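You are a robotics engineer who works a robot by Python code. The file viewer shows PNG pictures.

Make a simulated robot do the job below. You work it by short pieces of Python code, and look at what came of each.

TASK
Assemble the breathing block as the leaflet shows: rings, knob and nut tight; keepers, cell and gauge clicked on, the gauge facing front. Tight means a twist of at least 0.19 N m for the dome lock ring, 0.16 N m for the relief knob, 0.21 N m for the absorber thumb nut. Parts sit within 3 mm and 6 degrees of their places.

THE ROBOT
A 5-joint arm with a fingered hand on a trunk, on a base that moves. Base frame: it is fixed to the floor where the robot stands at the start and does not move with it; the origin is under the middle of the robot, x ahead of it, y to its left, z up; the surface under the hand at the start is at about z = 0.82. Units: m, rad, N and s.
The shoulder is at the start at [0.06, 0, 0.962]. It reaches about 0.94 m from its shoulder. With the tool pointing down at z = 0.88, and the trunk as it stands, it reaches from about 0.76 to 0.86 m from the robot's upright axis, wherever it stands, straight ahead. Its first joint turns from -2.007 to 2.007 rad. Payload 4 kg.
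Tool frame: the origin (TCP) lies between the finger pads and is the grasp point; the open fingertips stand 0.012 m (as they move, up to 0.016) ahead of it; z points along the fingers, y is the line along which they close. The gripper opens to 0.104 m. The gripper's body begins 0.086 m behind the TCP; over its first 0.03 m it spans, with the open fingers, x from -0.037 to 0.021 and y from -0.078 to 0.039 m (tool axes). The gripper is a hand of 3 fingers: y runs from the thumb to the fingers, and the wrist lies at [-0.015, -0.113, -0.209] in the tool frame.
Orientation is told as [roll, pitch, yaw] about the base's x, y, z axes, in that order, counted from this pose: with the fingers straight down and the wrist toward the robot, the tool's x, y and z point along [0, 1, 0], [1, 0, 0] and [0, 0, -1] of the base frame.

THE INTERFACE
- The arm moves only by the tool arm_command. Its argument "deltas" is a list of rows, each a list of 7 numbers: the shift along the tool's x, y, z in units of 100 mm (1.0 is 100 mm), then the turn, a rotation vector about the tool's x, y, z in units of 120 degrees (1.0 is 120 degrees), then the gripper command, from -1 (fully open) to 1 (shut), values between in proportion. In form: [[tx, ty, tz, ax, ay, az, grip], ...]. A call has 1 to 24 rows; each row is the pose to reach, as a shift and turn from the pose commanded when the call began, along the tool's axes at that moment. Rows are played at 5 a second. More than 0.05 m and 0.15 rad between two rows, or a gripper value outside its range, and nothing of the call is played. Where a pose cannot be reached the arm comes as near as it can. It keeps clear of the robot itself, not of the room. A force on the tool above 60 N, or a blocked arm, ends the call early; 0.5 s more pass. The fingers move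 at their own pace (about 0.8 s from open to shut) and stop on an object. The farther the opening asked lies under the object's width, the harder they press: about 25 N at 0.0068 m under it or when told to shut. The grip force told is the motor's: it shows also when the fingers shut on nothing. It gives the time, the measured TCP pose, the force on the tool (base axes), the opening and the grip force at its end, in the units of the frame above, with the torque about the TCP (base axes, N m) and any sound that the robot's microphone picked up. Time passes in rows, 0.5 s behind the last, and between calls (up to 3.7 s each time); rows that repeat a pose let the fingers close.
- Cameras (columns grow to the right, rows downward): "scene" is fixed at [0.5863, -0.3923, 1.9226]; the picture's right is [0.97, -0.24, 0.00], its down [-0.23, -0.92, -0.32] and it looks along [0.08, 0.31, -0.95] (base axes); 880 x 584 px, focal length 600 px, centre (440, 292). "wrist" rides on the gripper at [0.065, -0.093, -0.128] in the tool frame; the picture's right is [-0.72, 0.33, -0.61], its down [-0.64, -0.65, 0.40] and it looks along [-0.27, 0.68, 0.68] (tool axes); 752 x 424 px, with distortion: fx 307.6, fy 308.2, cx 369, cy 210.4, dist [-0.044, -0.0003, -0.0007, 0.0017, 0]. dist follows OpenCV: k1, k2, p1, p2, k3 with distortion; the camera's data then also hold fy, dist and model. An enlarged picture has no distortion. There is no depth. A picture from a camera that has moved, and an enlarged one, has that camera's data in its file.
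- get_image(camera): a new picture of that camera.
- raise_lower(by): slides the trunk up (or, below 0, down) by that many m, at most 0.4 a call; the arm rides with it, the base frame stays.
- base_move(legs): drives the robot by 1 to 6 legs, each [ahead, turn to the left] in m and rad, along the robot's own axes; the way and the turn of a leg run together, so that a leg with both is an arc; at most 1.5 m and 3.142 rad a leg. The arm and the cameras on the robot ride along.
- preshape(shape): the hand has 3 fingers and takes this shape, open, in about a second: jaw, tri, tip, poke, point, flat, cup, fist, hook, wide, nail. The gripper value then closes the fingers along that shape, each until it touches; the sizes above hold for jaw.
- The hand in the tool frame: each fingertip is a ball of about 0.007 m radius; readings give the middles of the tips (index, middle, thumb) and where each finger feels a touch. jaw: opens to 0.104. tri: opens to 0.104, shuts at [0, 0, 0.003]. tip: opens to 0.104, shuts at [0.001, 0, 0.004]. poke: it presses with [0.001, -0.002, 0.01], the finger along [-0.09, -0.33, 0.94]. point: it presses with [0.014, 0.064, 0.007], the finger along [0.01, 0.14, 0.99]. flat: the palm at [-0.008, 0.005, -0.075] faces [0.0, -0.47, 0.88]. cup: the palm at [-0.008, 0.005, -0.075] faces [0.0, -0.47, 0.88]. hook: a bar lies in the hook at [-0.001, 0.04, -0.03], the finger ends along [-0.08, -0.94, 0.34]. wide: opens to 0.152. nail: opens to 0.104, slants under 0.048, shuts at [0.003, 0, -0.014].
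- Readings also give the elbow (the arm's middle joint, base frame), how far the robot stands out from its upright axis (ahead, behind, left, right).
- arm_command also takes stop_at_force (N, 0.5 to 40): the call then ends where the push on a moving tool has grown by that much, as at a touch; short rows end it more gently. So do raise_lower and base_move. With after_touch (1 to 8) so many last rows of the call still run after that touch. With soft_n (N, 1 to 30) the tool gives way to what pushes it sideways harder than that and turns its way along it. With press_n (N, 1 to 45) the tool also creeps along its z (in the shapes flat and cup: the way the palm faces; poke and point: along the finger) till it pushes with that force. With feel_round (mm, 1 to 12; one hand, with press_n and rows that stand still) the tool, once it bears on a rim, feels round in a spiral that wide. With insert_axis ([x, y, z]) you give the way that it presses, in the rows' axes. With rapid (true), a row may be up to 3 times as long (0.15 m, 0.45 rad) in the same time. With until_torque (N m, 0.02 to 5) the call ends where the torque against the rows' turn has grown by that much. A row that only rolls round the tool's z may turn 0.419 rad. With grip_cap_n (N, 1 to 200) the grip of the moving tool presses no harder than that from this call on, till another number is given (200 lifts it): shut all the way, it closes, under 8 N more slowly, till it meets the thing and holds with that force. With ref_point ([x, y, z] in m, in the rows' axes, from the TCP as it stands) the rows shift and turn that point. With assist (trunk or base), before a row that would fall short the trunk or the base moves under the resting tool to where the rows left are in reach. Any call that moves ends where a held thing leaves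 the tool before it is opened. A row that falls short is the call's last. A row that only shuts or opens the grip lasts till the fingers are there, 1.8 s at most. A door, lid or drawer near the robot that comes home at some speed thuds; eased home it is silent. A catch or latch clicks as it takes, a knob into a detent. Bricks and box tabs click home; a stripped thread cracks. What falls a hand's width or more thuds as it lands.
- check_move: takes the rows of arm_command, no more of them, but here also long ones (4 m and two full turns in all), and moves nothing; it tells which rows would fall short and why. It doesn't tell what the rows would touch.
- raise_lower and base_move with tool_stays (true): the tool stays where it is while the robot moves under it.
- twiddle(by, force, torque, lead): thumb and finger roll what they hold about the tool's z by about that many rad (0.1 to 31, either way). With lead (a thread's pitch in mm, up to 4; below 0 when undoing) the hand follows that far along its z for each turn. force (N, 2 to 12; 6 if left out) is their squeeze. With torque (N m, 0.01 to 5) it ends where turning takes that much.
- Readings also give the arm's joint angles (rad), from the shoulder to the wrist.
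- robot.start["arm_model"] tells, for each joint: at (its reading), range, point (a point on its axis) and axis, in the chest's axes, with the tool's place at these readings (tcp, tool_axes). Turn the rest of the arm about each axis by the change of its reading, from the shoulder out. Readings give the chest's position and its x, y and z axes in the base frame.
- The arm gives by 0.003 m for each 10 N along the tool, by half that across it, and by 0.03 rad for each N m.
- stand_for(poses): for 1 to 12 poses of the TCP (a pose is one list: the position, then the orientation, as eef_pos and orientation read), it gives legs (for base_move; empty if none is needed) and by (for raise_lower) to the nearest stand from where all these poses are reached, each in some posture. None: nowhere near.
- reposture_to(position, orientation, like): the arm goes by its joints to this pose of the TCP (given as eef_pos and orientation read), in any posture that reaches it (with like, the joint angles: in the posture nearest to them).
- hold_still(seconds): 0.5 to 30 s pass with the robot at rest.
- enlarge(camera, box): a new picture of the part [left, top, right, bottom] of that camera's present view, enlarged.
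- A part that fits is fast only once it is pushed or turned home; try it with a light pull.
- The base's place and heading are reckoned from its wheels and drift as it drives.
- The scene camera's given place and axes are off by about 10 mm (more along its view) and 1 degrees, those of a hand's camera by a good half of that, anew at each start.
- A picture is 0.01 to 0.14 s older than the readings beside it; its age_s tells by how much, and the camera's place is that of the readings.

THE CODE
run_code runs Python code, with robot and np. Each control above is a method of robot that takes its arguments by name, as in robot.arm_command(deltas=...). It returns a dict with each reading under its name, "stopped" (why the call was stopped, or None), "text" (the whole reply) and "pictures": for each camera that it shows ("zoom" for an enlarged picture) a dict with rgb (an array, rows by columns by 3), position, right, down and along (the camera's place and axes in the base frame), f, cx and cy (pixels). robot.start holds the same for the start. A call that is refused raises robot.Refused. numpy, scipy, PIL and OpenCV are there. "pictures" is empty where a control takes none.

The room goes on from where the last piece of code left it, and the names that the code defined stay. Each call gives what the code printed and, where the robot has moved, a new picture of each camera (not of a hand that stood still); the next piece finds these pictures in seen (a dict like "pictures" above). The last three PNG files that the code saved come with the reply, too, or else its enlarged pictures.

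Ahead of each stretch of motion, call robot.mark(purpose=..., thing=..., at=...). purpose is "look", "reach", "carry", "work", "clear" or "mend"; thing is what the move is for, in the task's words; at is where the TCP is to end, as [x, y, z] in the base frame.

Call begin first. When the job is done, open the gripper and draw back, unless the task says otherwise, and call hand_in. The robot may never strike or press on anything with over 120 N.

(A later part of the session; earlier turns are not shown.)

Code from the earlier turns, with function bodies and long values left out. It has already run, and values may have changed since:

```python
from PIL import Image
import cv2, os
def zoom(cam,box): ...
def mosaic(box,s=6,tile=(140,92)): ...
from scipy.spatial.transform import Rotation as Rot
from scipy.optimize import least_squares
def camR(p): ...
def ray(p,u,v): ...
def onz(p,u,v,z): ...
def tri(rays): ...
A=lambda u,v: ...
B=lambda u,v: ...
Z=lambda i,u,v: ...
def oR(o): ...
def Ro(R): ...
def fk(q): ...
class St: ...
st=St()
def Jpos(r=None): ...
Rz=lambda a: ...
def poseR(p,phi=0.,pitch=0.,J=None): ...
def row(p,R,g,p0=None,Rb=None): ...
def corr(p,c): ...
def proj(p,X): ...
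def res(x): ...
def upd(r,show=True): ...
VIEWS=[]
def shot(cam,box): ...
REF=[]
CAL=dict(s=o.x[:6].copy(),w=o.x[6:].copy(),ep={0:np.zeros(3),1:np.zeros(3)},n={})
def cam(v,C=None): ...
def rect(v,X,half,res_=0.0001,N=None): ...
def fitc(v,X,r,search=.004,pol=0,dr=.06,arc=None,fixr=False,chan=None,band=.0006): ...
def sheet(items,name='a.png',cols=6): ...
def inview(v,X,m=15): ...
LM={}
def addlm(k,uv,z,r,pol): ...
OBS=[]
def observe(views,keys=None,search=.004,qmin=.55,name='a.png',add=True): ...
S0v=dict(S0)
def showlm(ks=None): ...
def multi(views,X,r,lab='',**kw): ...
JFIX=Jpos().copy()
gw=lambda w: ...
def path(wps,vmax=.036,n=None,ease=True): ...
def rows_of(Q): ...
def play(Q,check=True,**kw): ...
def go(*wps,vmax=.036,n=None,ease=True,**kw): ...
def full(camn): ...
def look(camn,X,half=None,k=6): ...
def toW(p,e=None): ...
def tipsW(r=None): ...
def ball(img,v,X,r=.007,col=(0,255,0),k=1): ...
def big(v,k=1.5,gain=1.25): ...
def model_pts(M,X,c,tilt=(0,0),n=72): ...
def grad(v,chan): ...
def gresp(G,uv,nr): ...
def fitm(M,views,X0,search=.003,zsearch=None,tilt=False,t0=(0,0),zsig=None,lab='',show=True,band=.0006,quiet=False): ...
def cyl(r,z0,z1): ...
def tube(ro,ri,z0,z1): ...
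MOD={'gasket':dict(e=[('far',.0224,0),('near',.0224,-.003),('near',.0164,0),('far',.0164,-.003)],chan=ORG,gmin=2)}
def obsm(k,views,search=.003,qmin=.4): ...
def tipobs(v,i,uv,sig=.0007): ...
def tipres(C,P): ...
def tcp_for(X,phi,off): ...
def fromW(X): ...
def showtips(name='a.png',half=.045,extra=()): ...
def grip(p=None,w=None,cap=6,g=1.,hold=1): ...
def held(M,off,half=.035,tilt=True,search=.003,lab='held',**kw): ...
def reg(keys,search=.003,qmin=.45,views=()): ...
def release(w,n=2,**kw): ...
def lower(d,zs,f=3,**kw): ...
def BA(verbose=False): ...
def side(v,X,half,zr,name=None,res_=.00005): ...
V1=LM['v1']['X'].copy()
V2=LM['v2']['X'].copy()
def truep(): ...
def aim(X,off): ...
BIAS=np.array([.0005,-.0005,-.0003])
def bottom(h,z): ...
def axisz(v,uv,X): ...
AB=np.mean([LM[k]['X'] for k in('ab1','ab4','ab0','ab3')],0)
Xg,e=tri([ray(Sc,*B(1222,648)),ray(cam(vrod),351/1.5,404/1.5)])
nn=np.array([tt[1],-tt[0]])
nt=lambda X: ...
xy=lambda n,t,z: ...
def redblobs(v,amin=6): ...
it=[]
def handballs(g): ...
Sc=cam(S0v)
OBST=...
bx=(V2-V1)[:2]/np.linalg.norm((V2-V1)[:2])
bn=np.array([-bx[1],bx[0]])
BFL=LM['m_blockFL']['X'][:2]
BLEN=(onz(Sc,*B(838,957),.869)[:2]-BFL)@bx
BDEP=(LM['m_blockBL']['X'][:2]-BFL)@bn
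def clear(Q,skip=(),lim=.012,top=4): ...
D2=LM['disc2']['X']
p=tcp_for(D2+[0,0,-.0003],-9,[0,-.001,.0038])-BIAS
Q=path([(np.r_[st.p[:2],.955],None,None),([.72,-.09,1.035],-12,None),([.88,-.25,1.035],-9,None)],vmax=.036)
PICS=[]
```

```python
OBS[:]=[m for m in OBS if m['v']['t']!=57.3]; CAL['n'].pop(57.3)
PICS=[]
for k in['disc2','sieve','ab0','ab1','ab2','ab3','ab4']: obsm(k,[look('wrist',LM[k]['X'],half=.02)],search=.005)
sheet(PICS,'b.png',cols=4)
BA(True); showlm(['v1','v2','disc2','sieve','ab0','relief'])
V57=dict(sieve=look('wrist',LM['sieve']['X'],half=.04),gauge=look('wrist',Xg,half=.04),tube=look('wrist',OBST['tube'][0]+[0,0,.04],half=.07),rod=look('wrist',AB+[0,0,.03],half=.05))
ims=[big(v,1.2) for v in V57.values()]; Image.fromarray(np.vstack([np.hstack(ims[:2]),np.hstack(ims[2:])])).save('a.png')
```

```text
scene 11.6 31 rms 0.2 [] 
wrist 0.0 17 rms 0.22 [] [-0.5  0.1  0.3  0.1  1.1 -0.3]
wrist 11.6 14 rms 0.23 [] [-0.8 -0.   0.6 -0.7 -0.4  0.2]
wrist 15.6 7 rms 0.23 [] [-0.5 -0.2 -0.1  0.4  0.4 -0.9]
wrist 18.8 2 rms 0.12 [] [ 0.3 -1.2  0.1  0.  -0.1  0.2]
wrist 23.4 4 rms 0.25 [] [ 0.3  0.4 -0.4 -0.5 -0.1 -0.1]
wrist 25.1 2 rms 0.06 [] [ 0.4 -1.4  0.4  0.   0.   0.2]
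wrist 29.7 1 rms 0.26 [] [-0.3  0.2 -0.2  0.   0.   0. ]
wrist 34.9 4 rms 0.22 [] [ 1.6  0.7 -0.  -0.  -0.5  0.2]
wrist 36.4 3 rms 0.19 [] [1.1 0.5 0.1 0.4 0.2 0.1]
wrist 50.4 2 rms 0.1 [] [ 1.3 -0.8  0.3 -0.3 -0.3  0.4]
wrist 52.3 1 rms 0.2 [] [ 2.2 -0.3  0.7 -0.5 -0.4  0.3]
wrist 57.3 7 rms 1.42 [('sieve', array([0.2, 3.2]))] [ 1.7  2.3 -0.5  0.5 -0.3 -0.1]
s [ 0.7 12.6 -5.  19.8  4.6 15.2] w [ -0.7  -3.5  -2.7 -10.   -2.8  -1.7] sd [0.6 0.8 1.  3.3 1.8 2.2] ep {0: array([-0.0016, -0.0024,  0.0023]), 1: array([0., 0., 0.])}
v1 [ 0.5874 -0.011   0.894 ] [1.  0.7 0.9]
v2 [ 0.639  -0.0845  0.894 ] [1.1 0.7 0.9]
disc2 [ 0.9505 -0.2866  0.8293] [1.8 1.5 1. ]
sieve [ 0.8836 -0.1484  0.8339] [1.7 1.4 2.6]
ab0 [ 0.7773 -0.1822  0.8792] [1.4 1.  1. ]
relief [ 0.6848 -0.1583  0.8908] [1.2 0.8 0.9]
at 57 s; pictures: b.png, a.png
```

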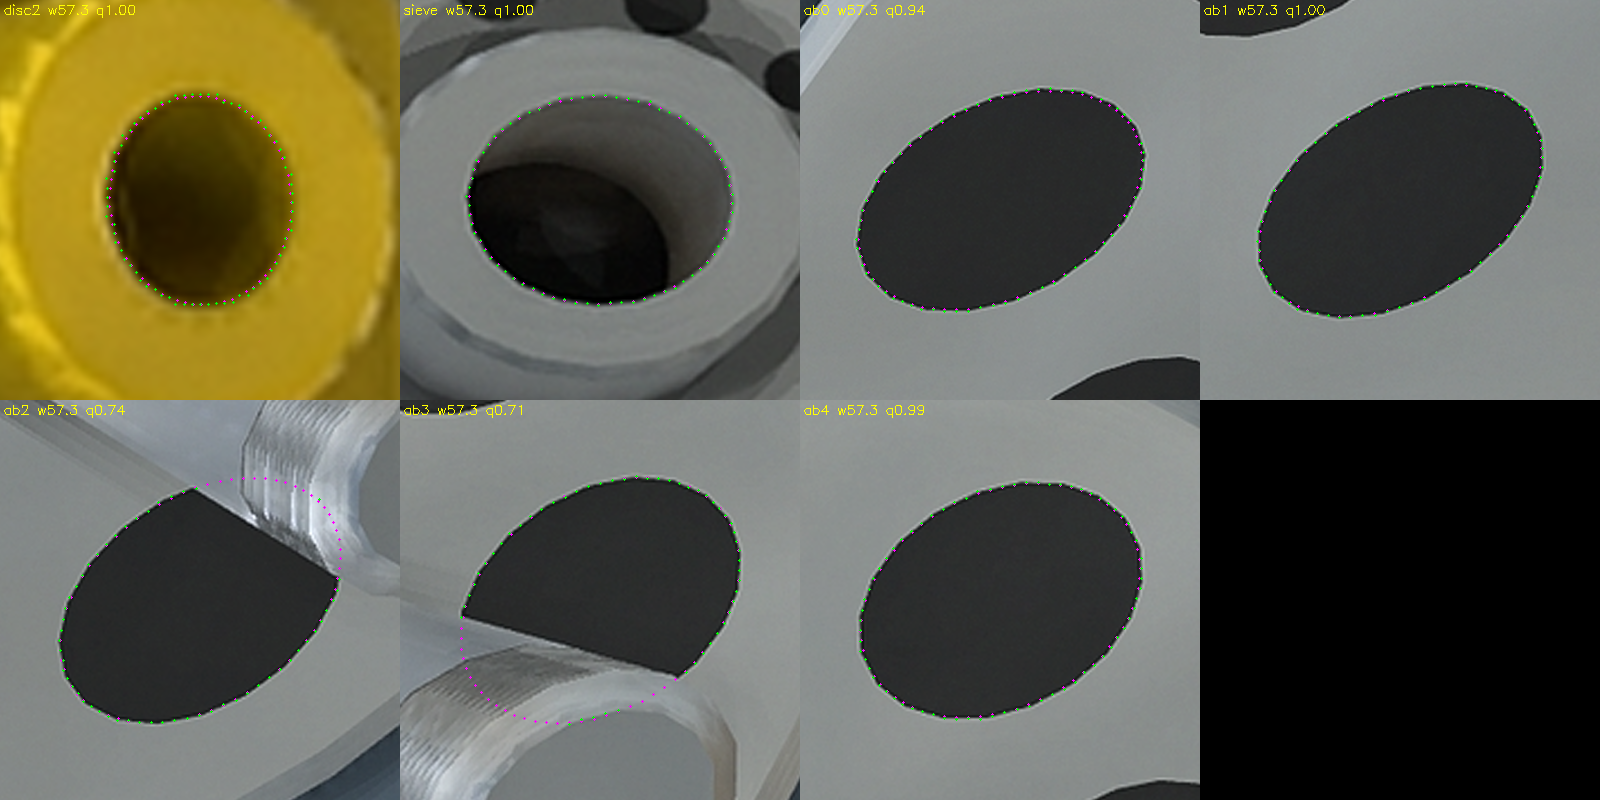

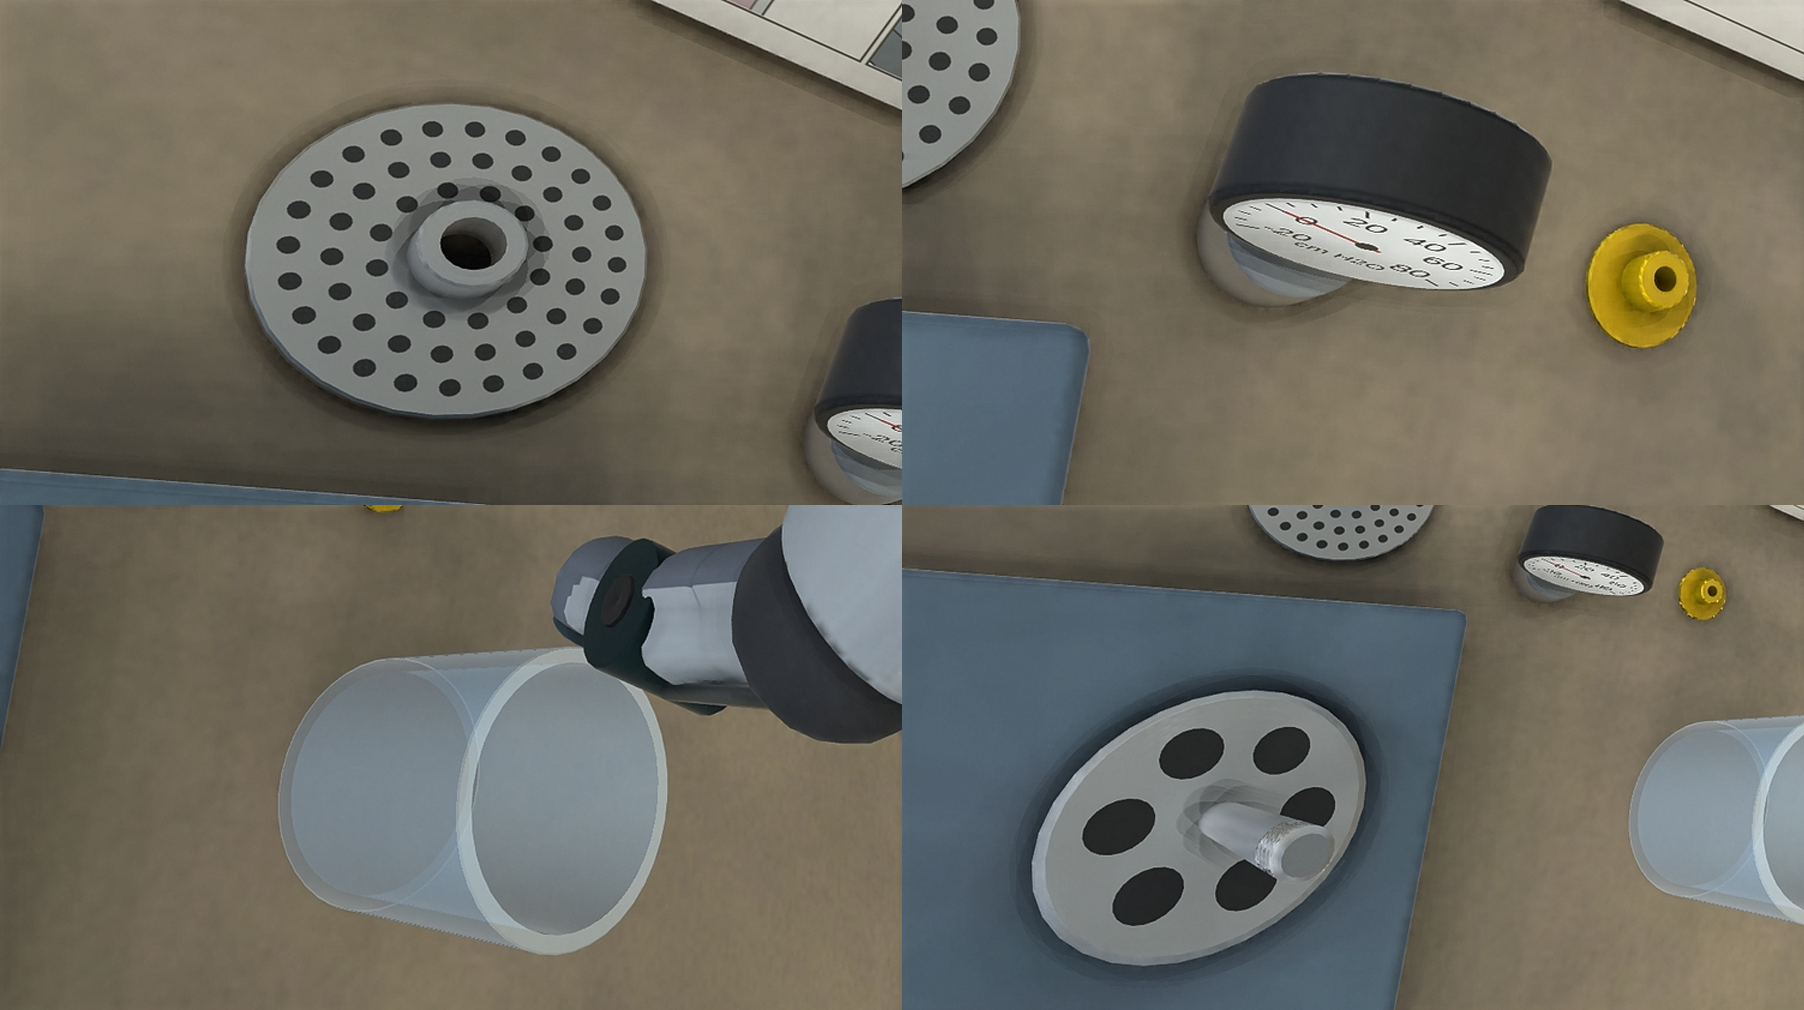

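```python
_ls=least_squares
def gn(f,x0,iters=4):
    x=np.array(x0,float)
    for it in range(iters):
        r0=f(x); Jm=np.array([(f(x+1e-6*e)-r0)/1e-6 for e in np.eye(len(x))]).T; dx=np.zeros_like(x); w=np.ones_like(r0)
        for k in range(12):
            dx=-np.linalg.solve((Jm*w[:,None]).T@Jm,(Jm*w[:,None]).T@r0); e=r0+Jm@dx; w=1/np.sqrt(1+(e/1.5)**2)
        x=x+dx
        if np.abs(dx).max()<2e-4: break
    o_=St(); o_.x=x; o_.fun=f(x); o_.jac=Jm*np.sqrt(w)[:,None]; return o_
def least_squares(f,x0,**kw):
    return gn(f,x0) if len(x0)>40 else _ls(f,x0,**kw)
BA(True); showlm(['v1','v2','disc2','sieve','ab0','relief'])
V1=LM['v1']['X'].copy(); V2=LM['v2']['X'].copy(); D2=LM['disc2']['X'].copy()
print('true-cmd',truep()-st.p)
PIN=[0,-.001,.0038]
BIAS=np.array([.001,.0008,-.001])
p=tcp_for(D2+[0,0,-.0003],-9,PIN)-BIAS
Q=path([(p+[0,0,.10],-9,None),(p+[0,0,.02],-9,None)],vmax=.028); clear(Q)
r=play(Q)
LM['disc2']['M']='disc'; PICS=[]; reg(['disc2','sieve']); sheet(PICS,'b.png'); print(truep()+st.R@PIN-D2)
```

```text
scene 11.6 31 rms 0.14 [] 
wrist 0.0 17 rms 0.21 [] [-0.2  0.   0.3 -0.  -0.1 -0.1]
wrist 11.6 14 rms 0.24 [] [-0.6  0.4  0.3 -0.6 -1.2 -0.7]
wrist 15.6 7 rms 0.25 [] [-1.   0.2 -0.2  0.3  0.6 -1.3]
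wrist 18.8 2 rms 0.05 [] [ 0.2 -0.7 -0.1 -0.  -0.   0.2]
wrist 23.4 4 rms 0.2 [] [-0.2  0.6 -0.5 -0.5  0.2 -0.3]
wrist 25.1 2 rms 0.14 [] [ 0.  -1.2  0.3  0.1  0.1 -0.4]
wrist 29.7 1 rms 0.09 [] [-0.5  0.2 -0.2  0.   0.  -0. ]
wrist 34.9 4 rms 0.18 [] [ 0.5  0.5 -0.  -0.1 -0.3 -0.3]
wrist 36.4 3 rms 0.17 [] [ 0.1  0.3  0.1  0.4  0.4 -0.1]
wrist 50.4 2 rms 0.13 [] [ 0.7 -0.7  0.1 -0.  -0.   0.3]
wrist 52.3 1 rms 0.2 [] [ 1.3 -0.1  0.6 -0.4 -0.3  0.2]
wrist 57.3 7 rms 0.2 [] [-0.2  0.3 -0.6  0.4  0.7  1.5]
s [-1.8 10.2 -6.  16.7  5.4 20.7] w [ -0.6  -4.3  -3.4 -15.5  -2.4  -0.4] sd [0.6 0.6 0.8 2.2 1.6 1.8] ep {0: array([-0.0023, -0.0027,  0.0011]), 1: array([0., 0., 0.])}
v1 [ 0.5857 -0.0113  0.8946] [0.7 0.6 0.8]
v2 [ 0.637  -0.085   0.8946] [0.7 0.6 0.8]
disc2 [ 0.9473 -0.289   0.83  ] [1.2 1.  1. ]
sieve [ 0.8818 -0.15    0.8319] [1.1 0.9 2.1]
ab0 [ 0.7747 -0.1836  0.88  ] [0.9 0.7 0.9]
relief [ 0.6824 -0.159   0.8915] [0.8 0.6 0.9]
true-cmd [-0.0008 -0.001  -0.0013]
clearance [('tube', (0.016, 't3')), ('gauge', (0.018, 't3')), ('rod', (0.031, 'cam')), ('leaflet', (0.04, 'i2'))]
t 59.6 p [0.9472, -0.2906, 0.8518] o [-0.155, 0.001, 0.021] F [-0.3, -0.3, 0.6] T [-0.02, 0.03, 0.0] gap 0.0337 gf 0.1 stop None {"joints allow a turn about the tool's z of": [0.0, 0.0]}
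   read-cmd mm [-0.  -1.4 -2.6] mrad [ 2.1  1.  -3.5] tips [[0.0001, 0.0228, 0.0038], [-0.0089, -0.0028, -0.0472], [-0.0001, -0.0239, 0.0026]]
reg [-0.3 -0.2 -0.  -0.   0.   0. ] [('disc2', np.float64(0.01))]
  true-cmd mm [-0.4 -1.6 -2.7]
[-0.0014 -0.0024  0.018 ]
at 60 s; pictures: scene, wrist, b.png
```

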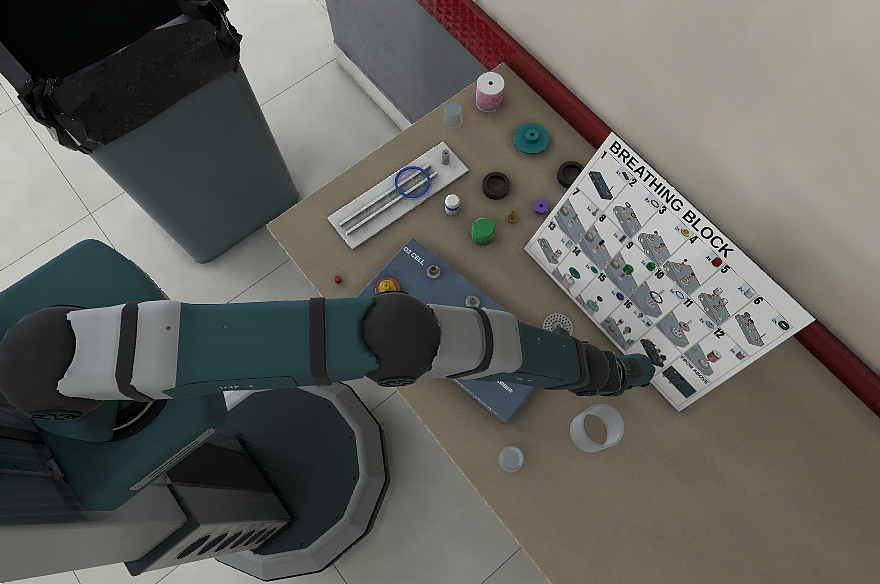

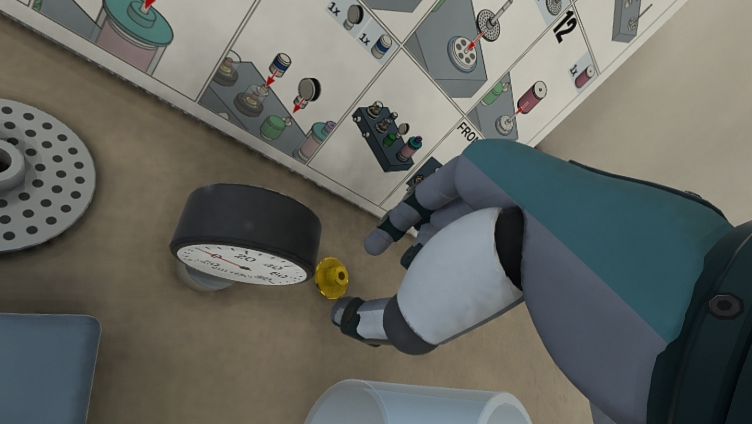

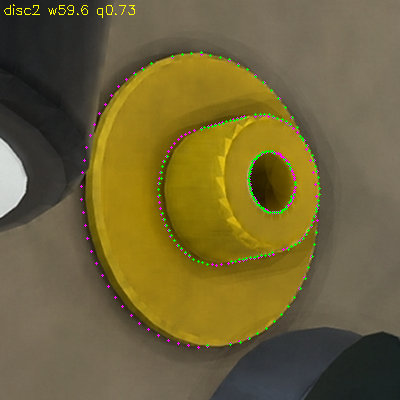

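```python
PIN=[0,-.002,.0038]
vga=look('wrist',Xg+[.005,0,0],half=.04)
p=aim(D2+[0,0,-.0007],PIN); print(p-st.p)
r=go((p,None,None),vmax=.008)
PICS=[]; reg(['disc2']); print(truep()+st.R@PIN-D2)
vv=showtips(half=.025)
```

```text
[ 0.0024  0.0024 -0.0187]
t 60.9 p [0.9496, -0.286, 0.8346] o [-0.153, -0.001, 0.023] F [-1.1, 0.3, 0.7] T [-0.02, 0.03, 0.0] gap 0.0337 gf 0.0 stop None {"joints allow a turn about the tool's z of": [0.0, 0.0]}
   read-cmd mm [-0.   0.8 -1.1] mrad [ 4.1 -0.9 -5.4] tips [[0.0001, 0.0228, 0.0038], [-0.0089, -0.0028, -0.0472], [-0.0001, -0.0239, 0.0026]]
reg [-0.9 -0.1 -0.2  0.   0.  -0. ] [('disc2', np.float64(0.02))]
  true-cmd mm [-0.9  0.7 -1.2]
[-0.0005  0.0023  0.0007]
at 61 s; pictures: scene, wrist, a.png
```

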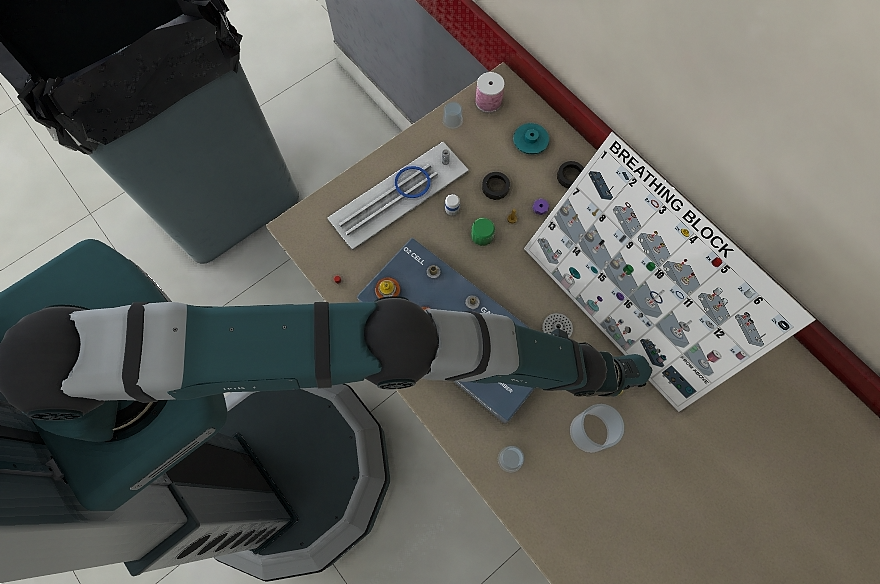

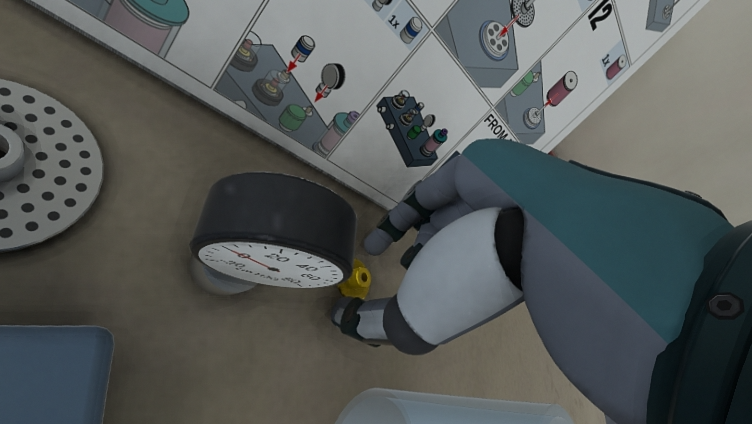

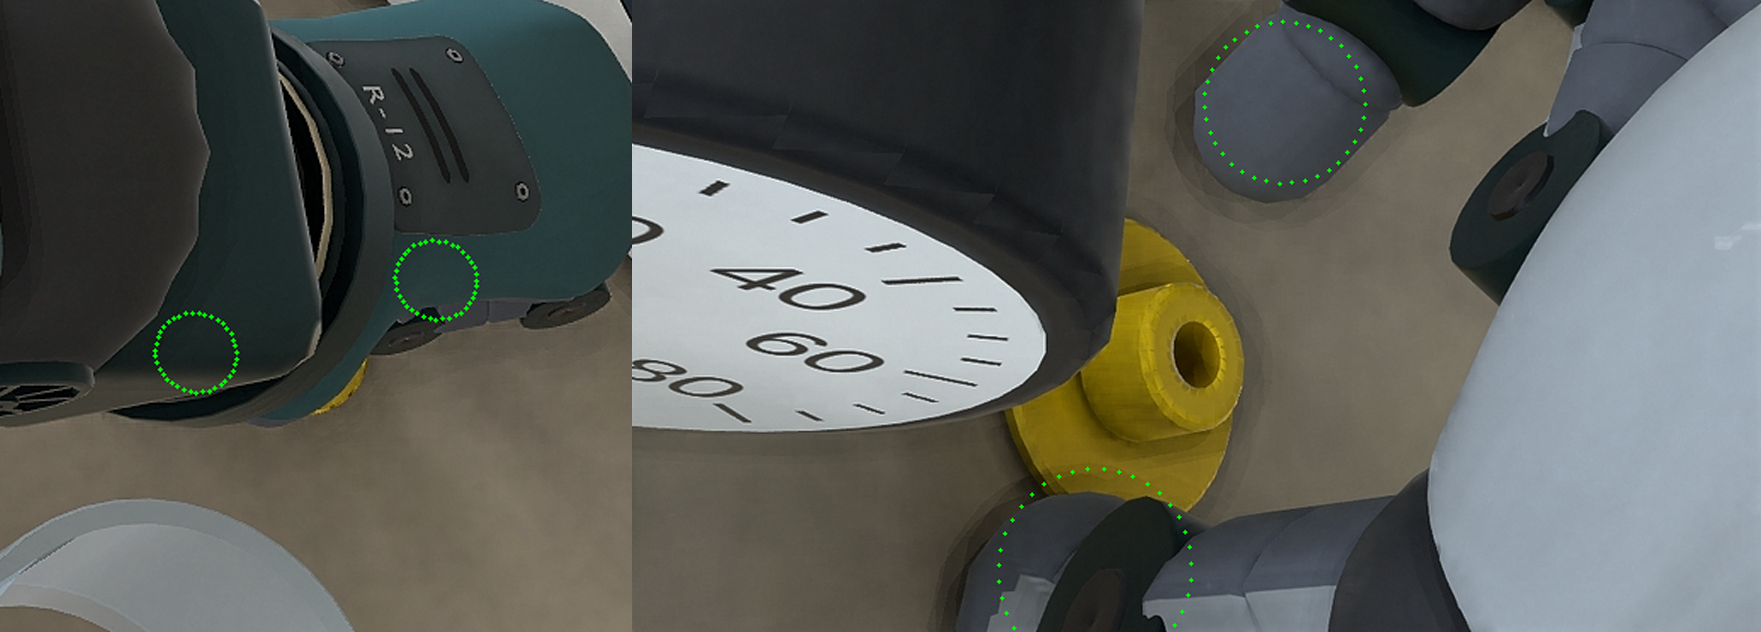

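```python
def tipsW(r=None):
    r=r or st.r; n=CAL['n'].get(r['t'],np.zeros(6))
    return toW(np.array(r['fingertips'])@(Rot.from_rotvec(n[3:]).as_matrix()@oR(r['orientation'])).T+r['eef_pos']+n[:3])
PICS=[]; SV=LM['sieve']['X']
Xs,ms=multi([REF[5],REF[6],V57['sieve']],np.r_[SV[:2],.823],.0285,'sieve rim',search=.002,pol=-1); sheet(PICS,'b.png')
MOD['sieverim']=dict(e=[('all',.0283,0)],gmin=1.5)
print([m['r'] for m in ms])
MOD['sieverim']=dict(e=[('all',float(np.mean([m['r'] for m in ms])),0)],gmin=1.5); LM['sieverim']=dict(X=Xs,M='sieverim',r=.02)
PICS=[]; v=look('wrist',SV+[.012,-.012,-.008],k=2.2); m=fitm(MOD['sieverim'],[v],Xs,lab='rim'); sheet(PICS,'a.png'); print(m['X']-Xs)
```

```text
sieve rim [ 0.8822 -0.1498  0.8218] r [28.41 28.57] res [0.08 0.08]
[np.float64(0.028378598388690394), np.float64(0.028464957825486952)]
rim [ 0.8824 -0.1509  0.8218] tilt deg [ 0. -0.] q [0.38]
[ 0.0002 -0.0011  0.    ]
at 61 s; pictures: b.png, a.png
```

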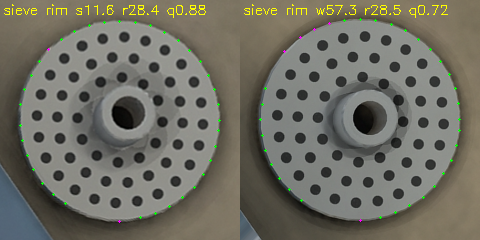

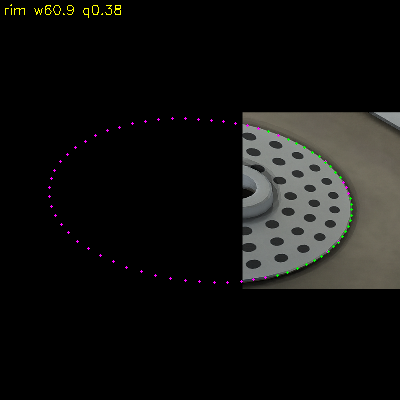

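```python
p=st.p+[.0005,-.0021,-.0008]
r=play([(p,st.phi,gw(.026)),(p,st.phi,1.)],grip_cap_n=5)
vv=showtips(half=.025)
PICS=[]; h=fitm(MOD['disc'],[vv[1]],D2,tilt=True,lab='disc'); sheet(PICS,'b.png')
```

```text
t 62.8 p [0.9483, -0.2898, 0.8346] o [-0.155, -0.001, 0.021] F [0.1, -0.5, 0.8] T [0.03, 0.01, 0.02] gap 0.0093 gf 5.0 stop None {'touch': [[0.0005, 0.0056, 0.006], None, [0.0014, -0.0069, 0.0048]], "joints allow a turn about the tool's z of": [0.0, 0.0]}
   read-cmd mm [-1.8 -0.9 -0.3] mrad [ 2.1 -1.  -4.6] tips [[0.001, 0.0096, 0.0036], [-0.0086, -0.0026, -0.0495], [-0.0002, -0.0124, 0.003]]
disc [ 0.95   -0.2895  0.83  ] tilt deg [-0.  -0.3] q [0.37]
at 63 s; pictures: scene, wrist, a.png, b.png
```

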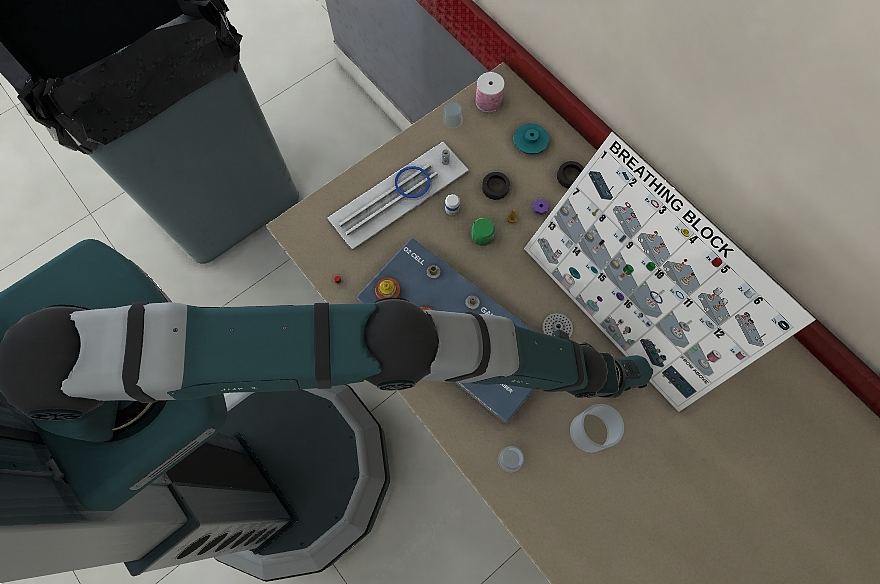

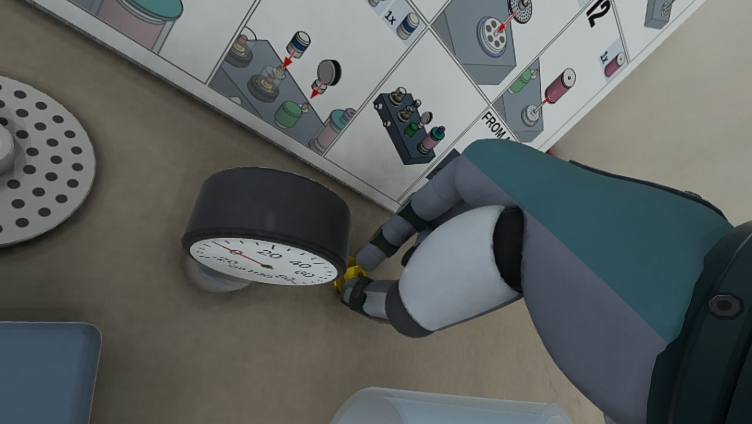

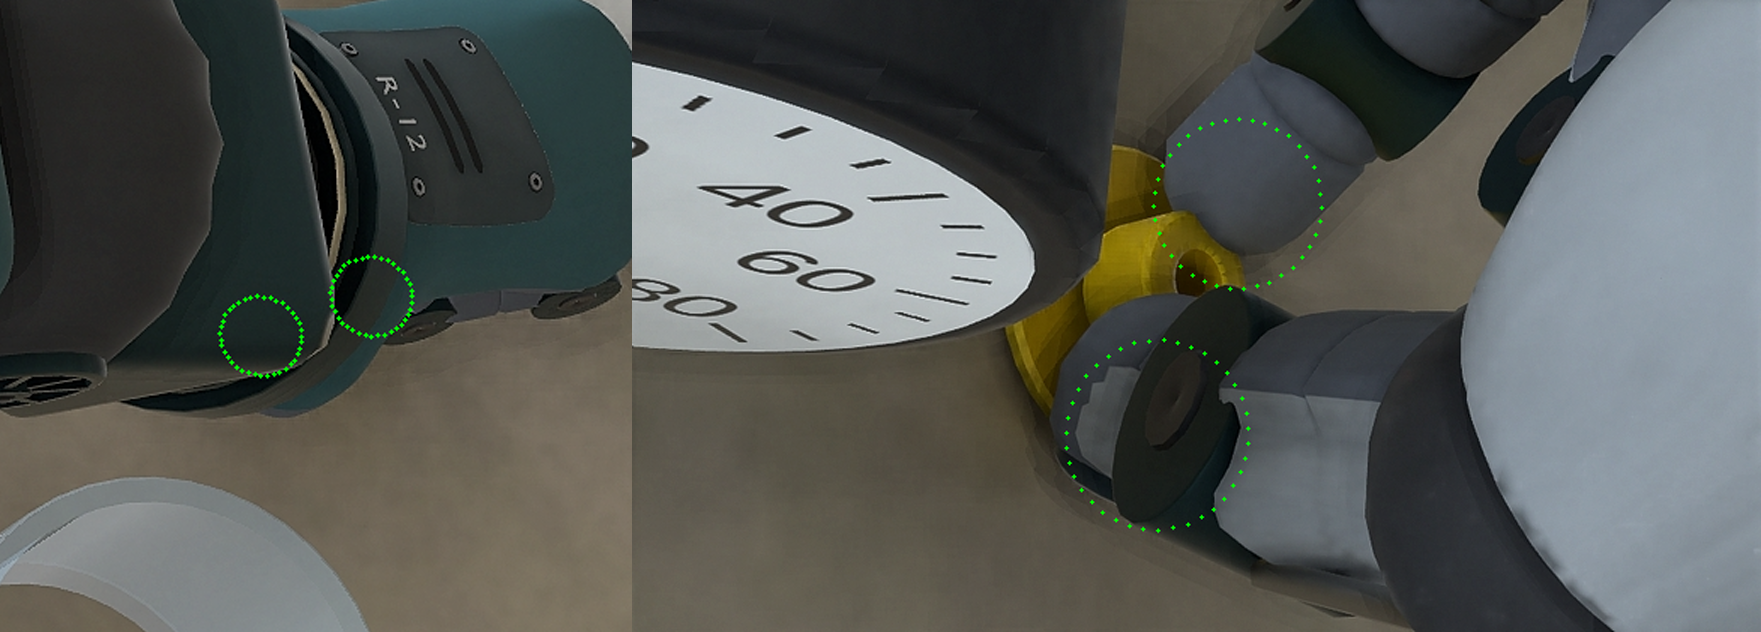

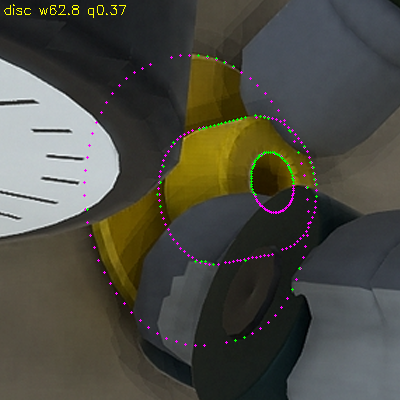

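```python
off=np.array([0,-.0005,.005])
BIAS=np.array([0,-.0005,-.0005])
AB=np.mean([LM[k]['X'] for k in('ab1','ab4','ab0','ab3')],0); OBST['rod']=(AB,.004,.9955)
p=tcp_for([V2[0],V2[1],.9245],-9,off)-BIAS
robot.mark(purpose='carry',thing='second yellow valve disc',at=list(p-[0,0,.019]))
def lift_path(wps,first=(.003,.009),**kw):
    Q=[(st.p+[0,0,z],st.phi,st.g) for z in first]; p0=st.p.copy(); st.p=Q[-1][0]; Q+=path(wps,**kw); st.p=p0; return Q
Q=lift_path([(np.r_[st.p[:2],.95],None,None),([.88,-.24,1.035],None,None),([.74,-.14,1.035],None,None),(np.r_[p[:2],.965],None,None),(p,None,None)],vmax=.032); print(len(Q)); clear(Q,skip=['v2'])
r=play(Q)
PICS=[]; reg(['v2','cellport','relief']); h,vv=held('disc',off,half=.025); print(h['X']-V2,bottom(h,-.0103)-V2); sheet(PICS,'a.png',cols=5)
```

```text
22
clearance [('tube', (0.012, 't4')), ('gauge', (0.015, 't4')), ('rod', (0.029, 'ttip')), ('leaflet', (0.038, 'i2'))]
t 63.9 p [0.9517, -0.2907, 0.8431] o [-0.155, -0.001, 0.021] F [0.3, 0.4, -0.2] T [0.0, 0.0, 0.0] gap 0.0 gf 4.1 stop stopped in row 4: the held thing left the tool; the commanded pose is now the measured one {"joints allow a turn about the tool's z of": [0.0, 0.0], 'stopped in row 4': 'the held thing left the tool; the commanded pose is now the measured one'}
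t: 63.9
eef_pos: [0.9517, -0.2907, 0.8431]
orientation: [-0.155, -0.001, 0.021]
force: [0.3, 0.4, -0.2]
torque: [0.0, 0.0, 0.0]
finger_gap: 0.0
gripper_force: 4.1
shape: tip
fingertips: [[0.0014, 0.0066, 0.004], [-0.0083, -0.0042, -0.0482], [-0.0002, -0.007, 0.003]]
joint angles: [0.599, 1.541, 0.0, 0.878, 0.0, 0.059, -0.255]
elbow: [0.5761, -0.2252, 1.2954]
joints allow a turn about the tool's z of: [0.0, 0.0]
trunk travel left (down, up): [-0.835, 0.155]
robot x, y, heading: [0.1896, -0.1915, 0.427]
stands out: [0.705, 0.286, 0.326, 0.433]
chest position: [0.1903, -0.1918, 1.3199]
chest axes: [[0.913, 0.408, -0.0006], [-0.408, 0.913, 0.0004], [0.0008, -0.0001, 1.0]]
stopped in row 4: the held thing left the tool; the commanded pose is now the measured one
reg [0. 0. 0. 0. 0. 0.] []
  true-cmd mm [0. 0. 0.]
held [ 0.9482 -0.2922  0.8351] tilt deg [ 0.2 -2.4] q [0.19 0.21]
[ 0.3112 -0.2072 -0.0595] [ 0.3116 -0.2072 -0.0697]
at 64 s; pictures: scene, wrist, a.png
```

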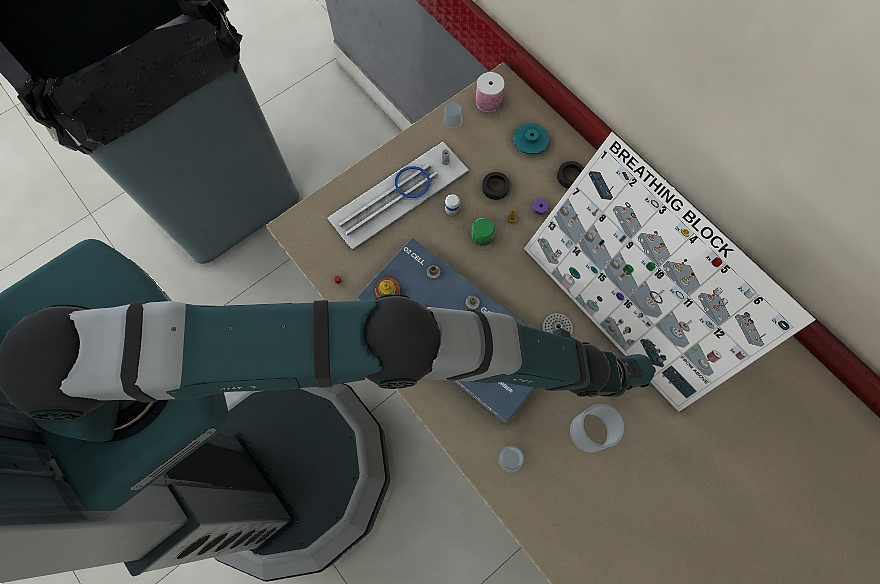

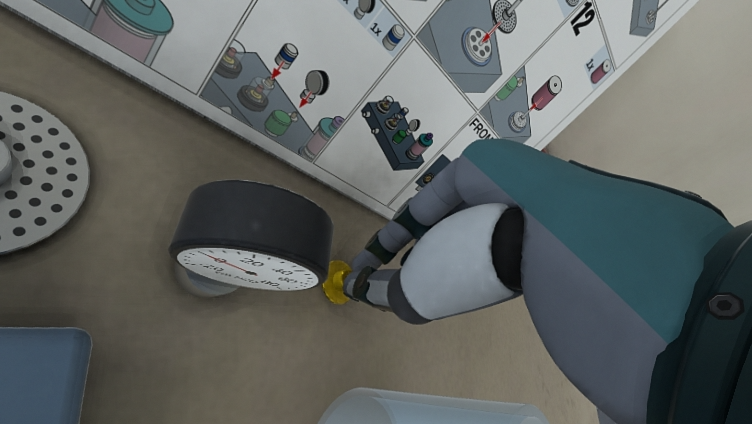

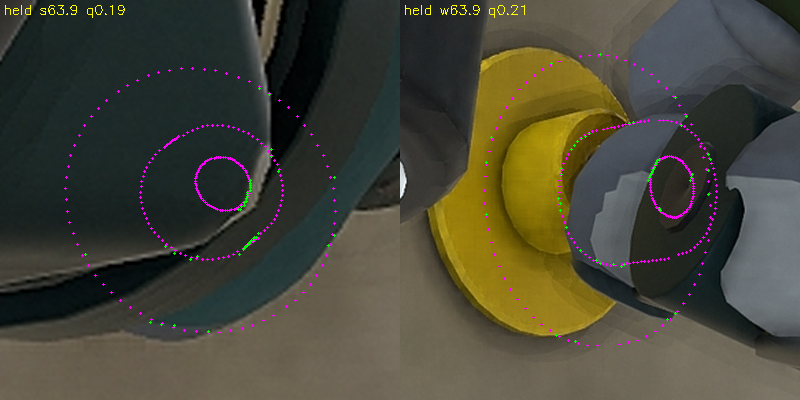

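```python
robot.mark(purpose='mend',thing='second yellow valve disc, which slipped',at=[.949,-.289,.832])
r=release(.030,1)
PICS=[]; v=look('wrist',D2,half=.02); d2=fitm(MOD['disc'],[v],D2,search=.005,lab='disc'); sheet(PICS,'b.png')
m=fitm(MOD['sieverim'],[look('wrist',SV+[.012,-.012,-.008],k=2.2)],Xs,lab='rim'); print(m['X']-Xs)
p=aim(d2['X']+[0,0,-.0016],[0,-.0015,.0038]); print(p-st.p)
```

```text
t 65.0 p [0.9505, -0.2903, 0.8427] o [-0.155, -0.001, 0.021] F [0.6, -0.1, -0.6] T [-0.01, -0.01, 0.04] gap 0.0314 gf 0.0 stop None {'mean force': [0.07, -0.11, -0.02], "joints allow a turn about the tool's z of": [0.0, 0.0]}
   read-cmd mm [-1.2  0.4 -0.4] mrad [ 2.1 -1.  -2.6] tips [[0.0005, 0.022, 0.0033], [-0.0082, -0.0037, -0.0469], [0.0001, -0.0223, 0.0018]]
disc [ 0.9465 -0.2892  0.83  ] tilt deg [-0. -0.] q [0.73]
rim [ 0.8819 -0.1506  0.8218] tilt deg [ 0. -0.] q [0.35]
[-0.0003 -0.0008  0.    ]
[-0.0025  0.0018 -0.0106]
at 65 s; pictures: scene, wrist, b.png
```

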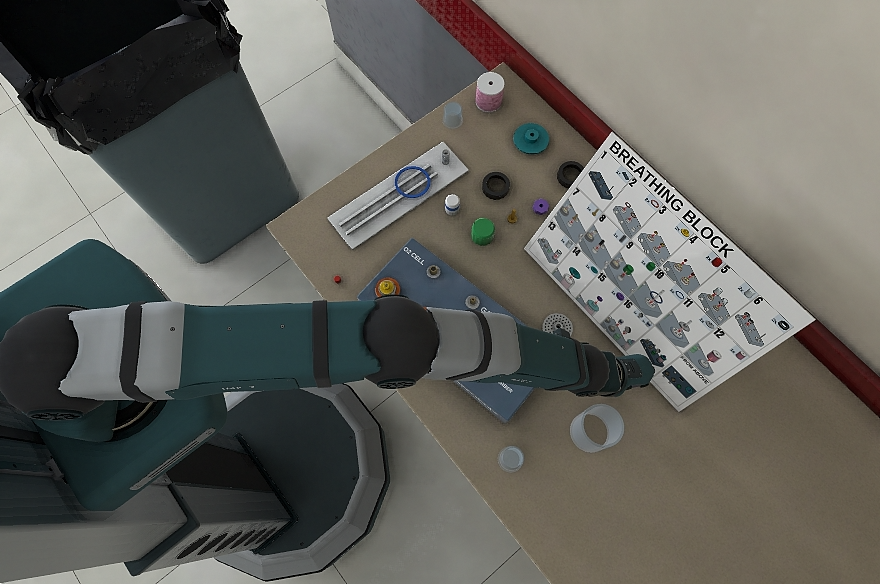

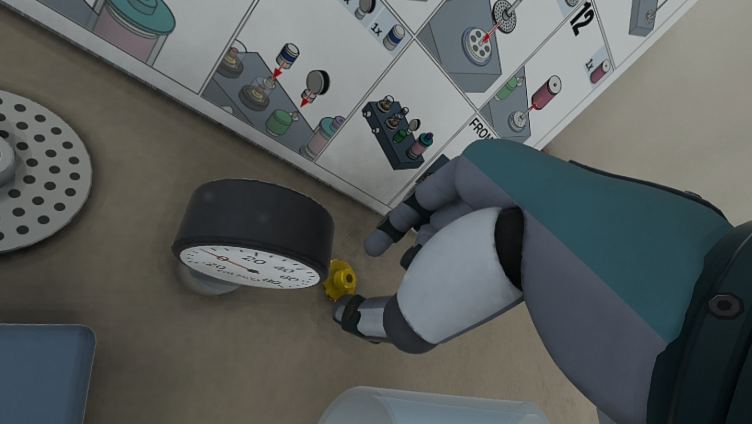

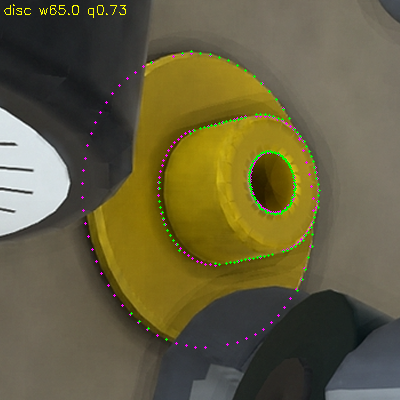

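```python
p=st.p+[-.0022,.0013,-.0106]
r=play([(st.p+(p-st.p)*[a,a,b],st.phi,st.g) for a,b in((.7,.35),(1,.7),(1,.92),(1,1))],stop_at_force=3)
print(r.get('touch'))
r=play([(st.p,st.phi,1.)],grip_cap_n=5)
vv=showtips(half=.025)
PICS=[]; h=fitm(MOD['disc'],[vv[1]],D2,tilt=True,lab='disc'); sheet(PICS,'b.png')
```

```text
t 66.1 p [0.9478, -0.2879, 0.8334] o [-0.155, -0.001, 0.023] F [-0.1, -0.8, -0.1] T [-0.01, 0.02, 0.04] gap 0.0318 gf 0.1 stop None {"joints allow a turn about the tool's z of": [0.0, 0.0]}
   read-cmd mm [-1.7  1.5  0.9] mrad [ 2.1 -1.  -1.8] tips [[0.0005, 0.022, 0.0033], [-0.0082, -0.0037, -0.0469], [0.0001, -0.0223, 0.0018]]
None
t 68.0 p [0.9479, -0.2878, 0.8338] o [-0.155, -0.001, 0.023] F [-0.4, -0.4, 1.0] T [-0.01, -0.03, -0.01] gap 0.0098 gf 4.6 stop None {'mean force': [-0.01, -0.18, 0.1], 'touch': [[0.0002, 0.0066, 0.0061], None, [-0.0001, -0.0079, 0.0023]], "joints allow a turn about the tool's z of": [0.0, 0.0]}
   read-cmd mm [-1.6  1.6  1.3] mrad [ 2.1 -1.  -1.8] tips [[0.0013, 0.0096, 0.0032], [-0.008, -0.0037, -0.0519], [-0.0001, -0.0135, 0.0017]]
disc [ 0.9456 -0.2886  0.83  ] tilt deg [-1.   4.1] q [0.34]
at 68 s; pictures: scene, wrist, a.png, b.png
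```

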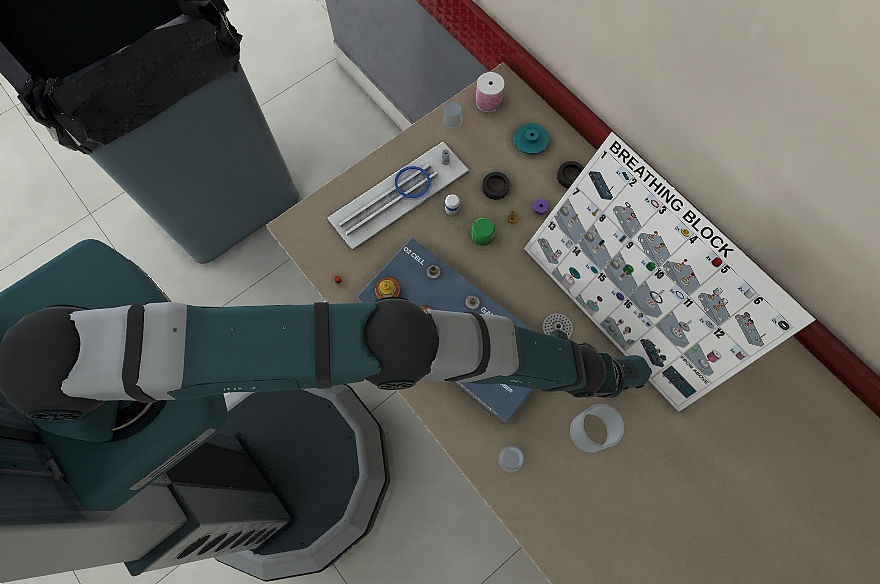

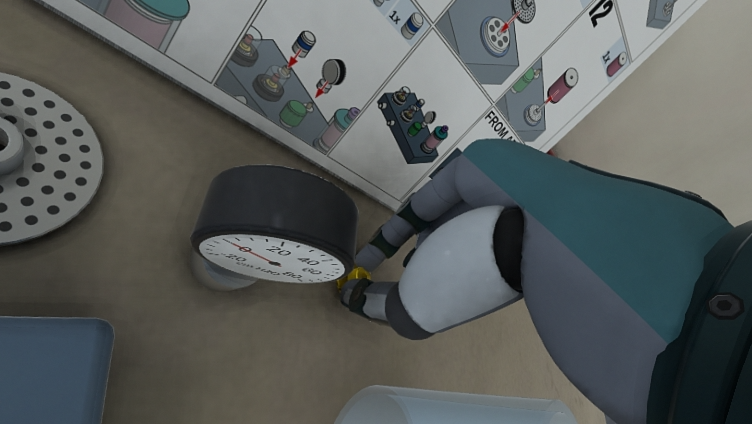

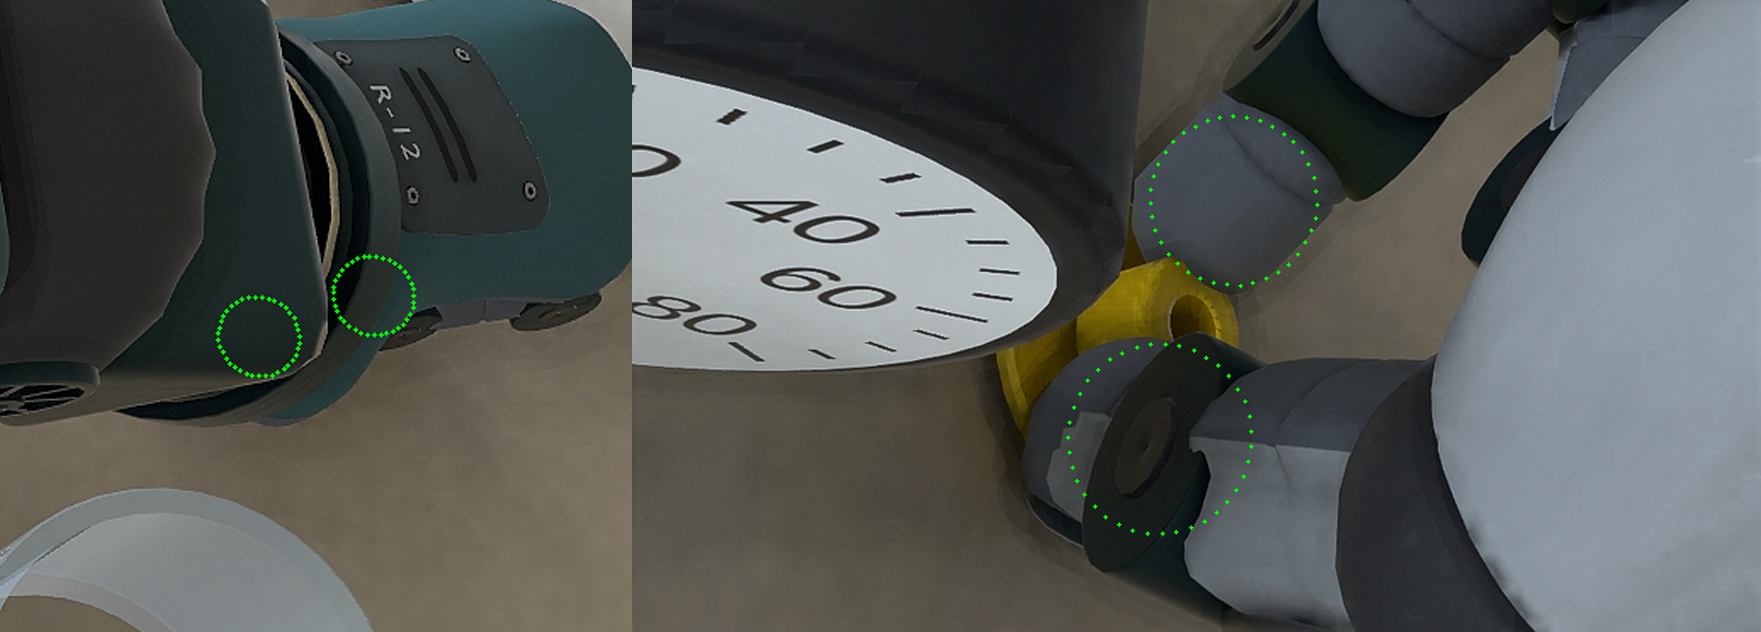

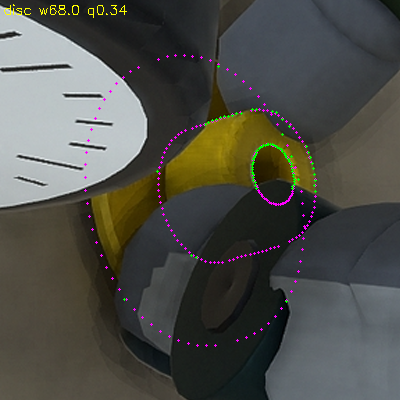

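```python
off=np.array([0,-.0018,.004])
p=tcp_for([V2[0],V2[1],.9245],-9,off)-BIAS
robot.mark(purpose='carry',thing='second yellow valve disc',at=list(p-[0,0,.019]))
Q=lift_path([(np.r_[st.p[:2],.95],None,None),([.88,-.24,1.035],None,None),([.74,-.14,1.035],None,None),(np.r_[p[:2],.965],None,None),(p,None,None)],vmax=.032,first=(.002,.005,.011)); print(len(Q))
r=play(Q)
if not r['stopped']:
    PICS=[]; reg(['v2','cellport','relief']); h,vv=held('disc',off,half=.025); print(h['X']-V2,bottom(h,-.0103)-V2); sheet(PICS,'a.png',cols=5)
```

```text
23
t 73.0 p [0.6368, -0.0824, 0.9294] o [-0.157, -0.001, 0.401] F [0.1, 0.5, 0.7] T [0.01, -0.02, 0.0] gap 0.0097 gf 2.7 stop None {'touch': [[0.0, 0.0049, 0.0035], None, [0.0002, -0.0068, 0.0027]], "joints allow a turn about the tool's z of": [0.0, 0.0]}
   read-cmd mm [-1.6  0.8  0.4] mrad [ 0.5 -0.9  2.1] tips [[0.0013, 0.0096, 0.0032], [-0.0082, -0.0033, -0.0537], [0.0003, -0.0128, 0.0031]]
reg [-0.5  0.5 -0.2  1.5  0.1 -0.2] [('v2', np.float64(0.06)), ('cellport', np.float64(0.05)), ('relief', np.float64(0.06))]
  true-cmd mm [-2.1  1.3  0.2]
held [ 0.6353 -0.0832  0.9258] tilt deg [-1.1  1.1] q [0.54 0.29]
[-0.0017  0.0018  0.0313] [-0.0019  0.0016  0.021 ]
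at 73 s; pictures: scene, wrist, a.png
```

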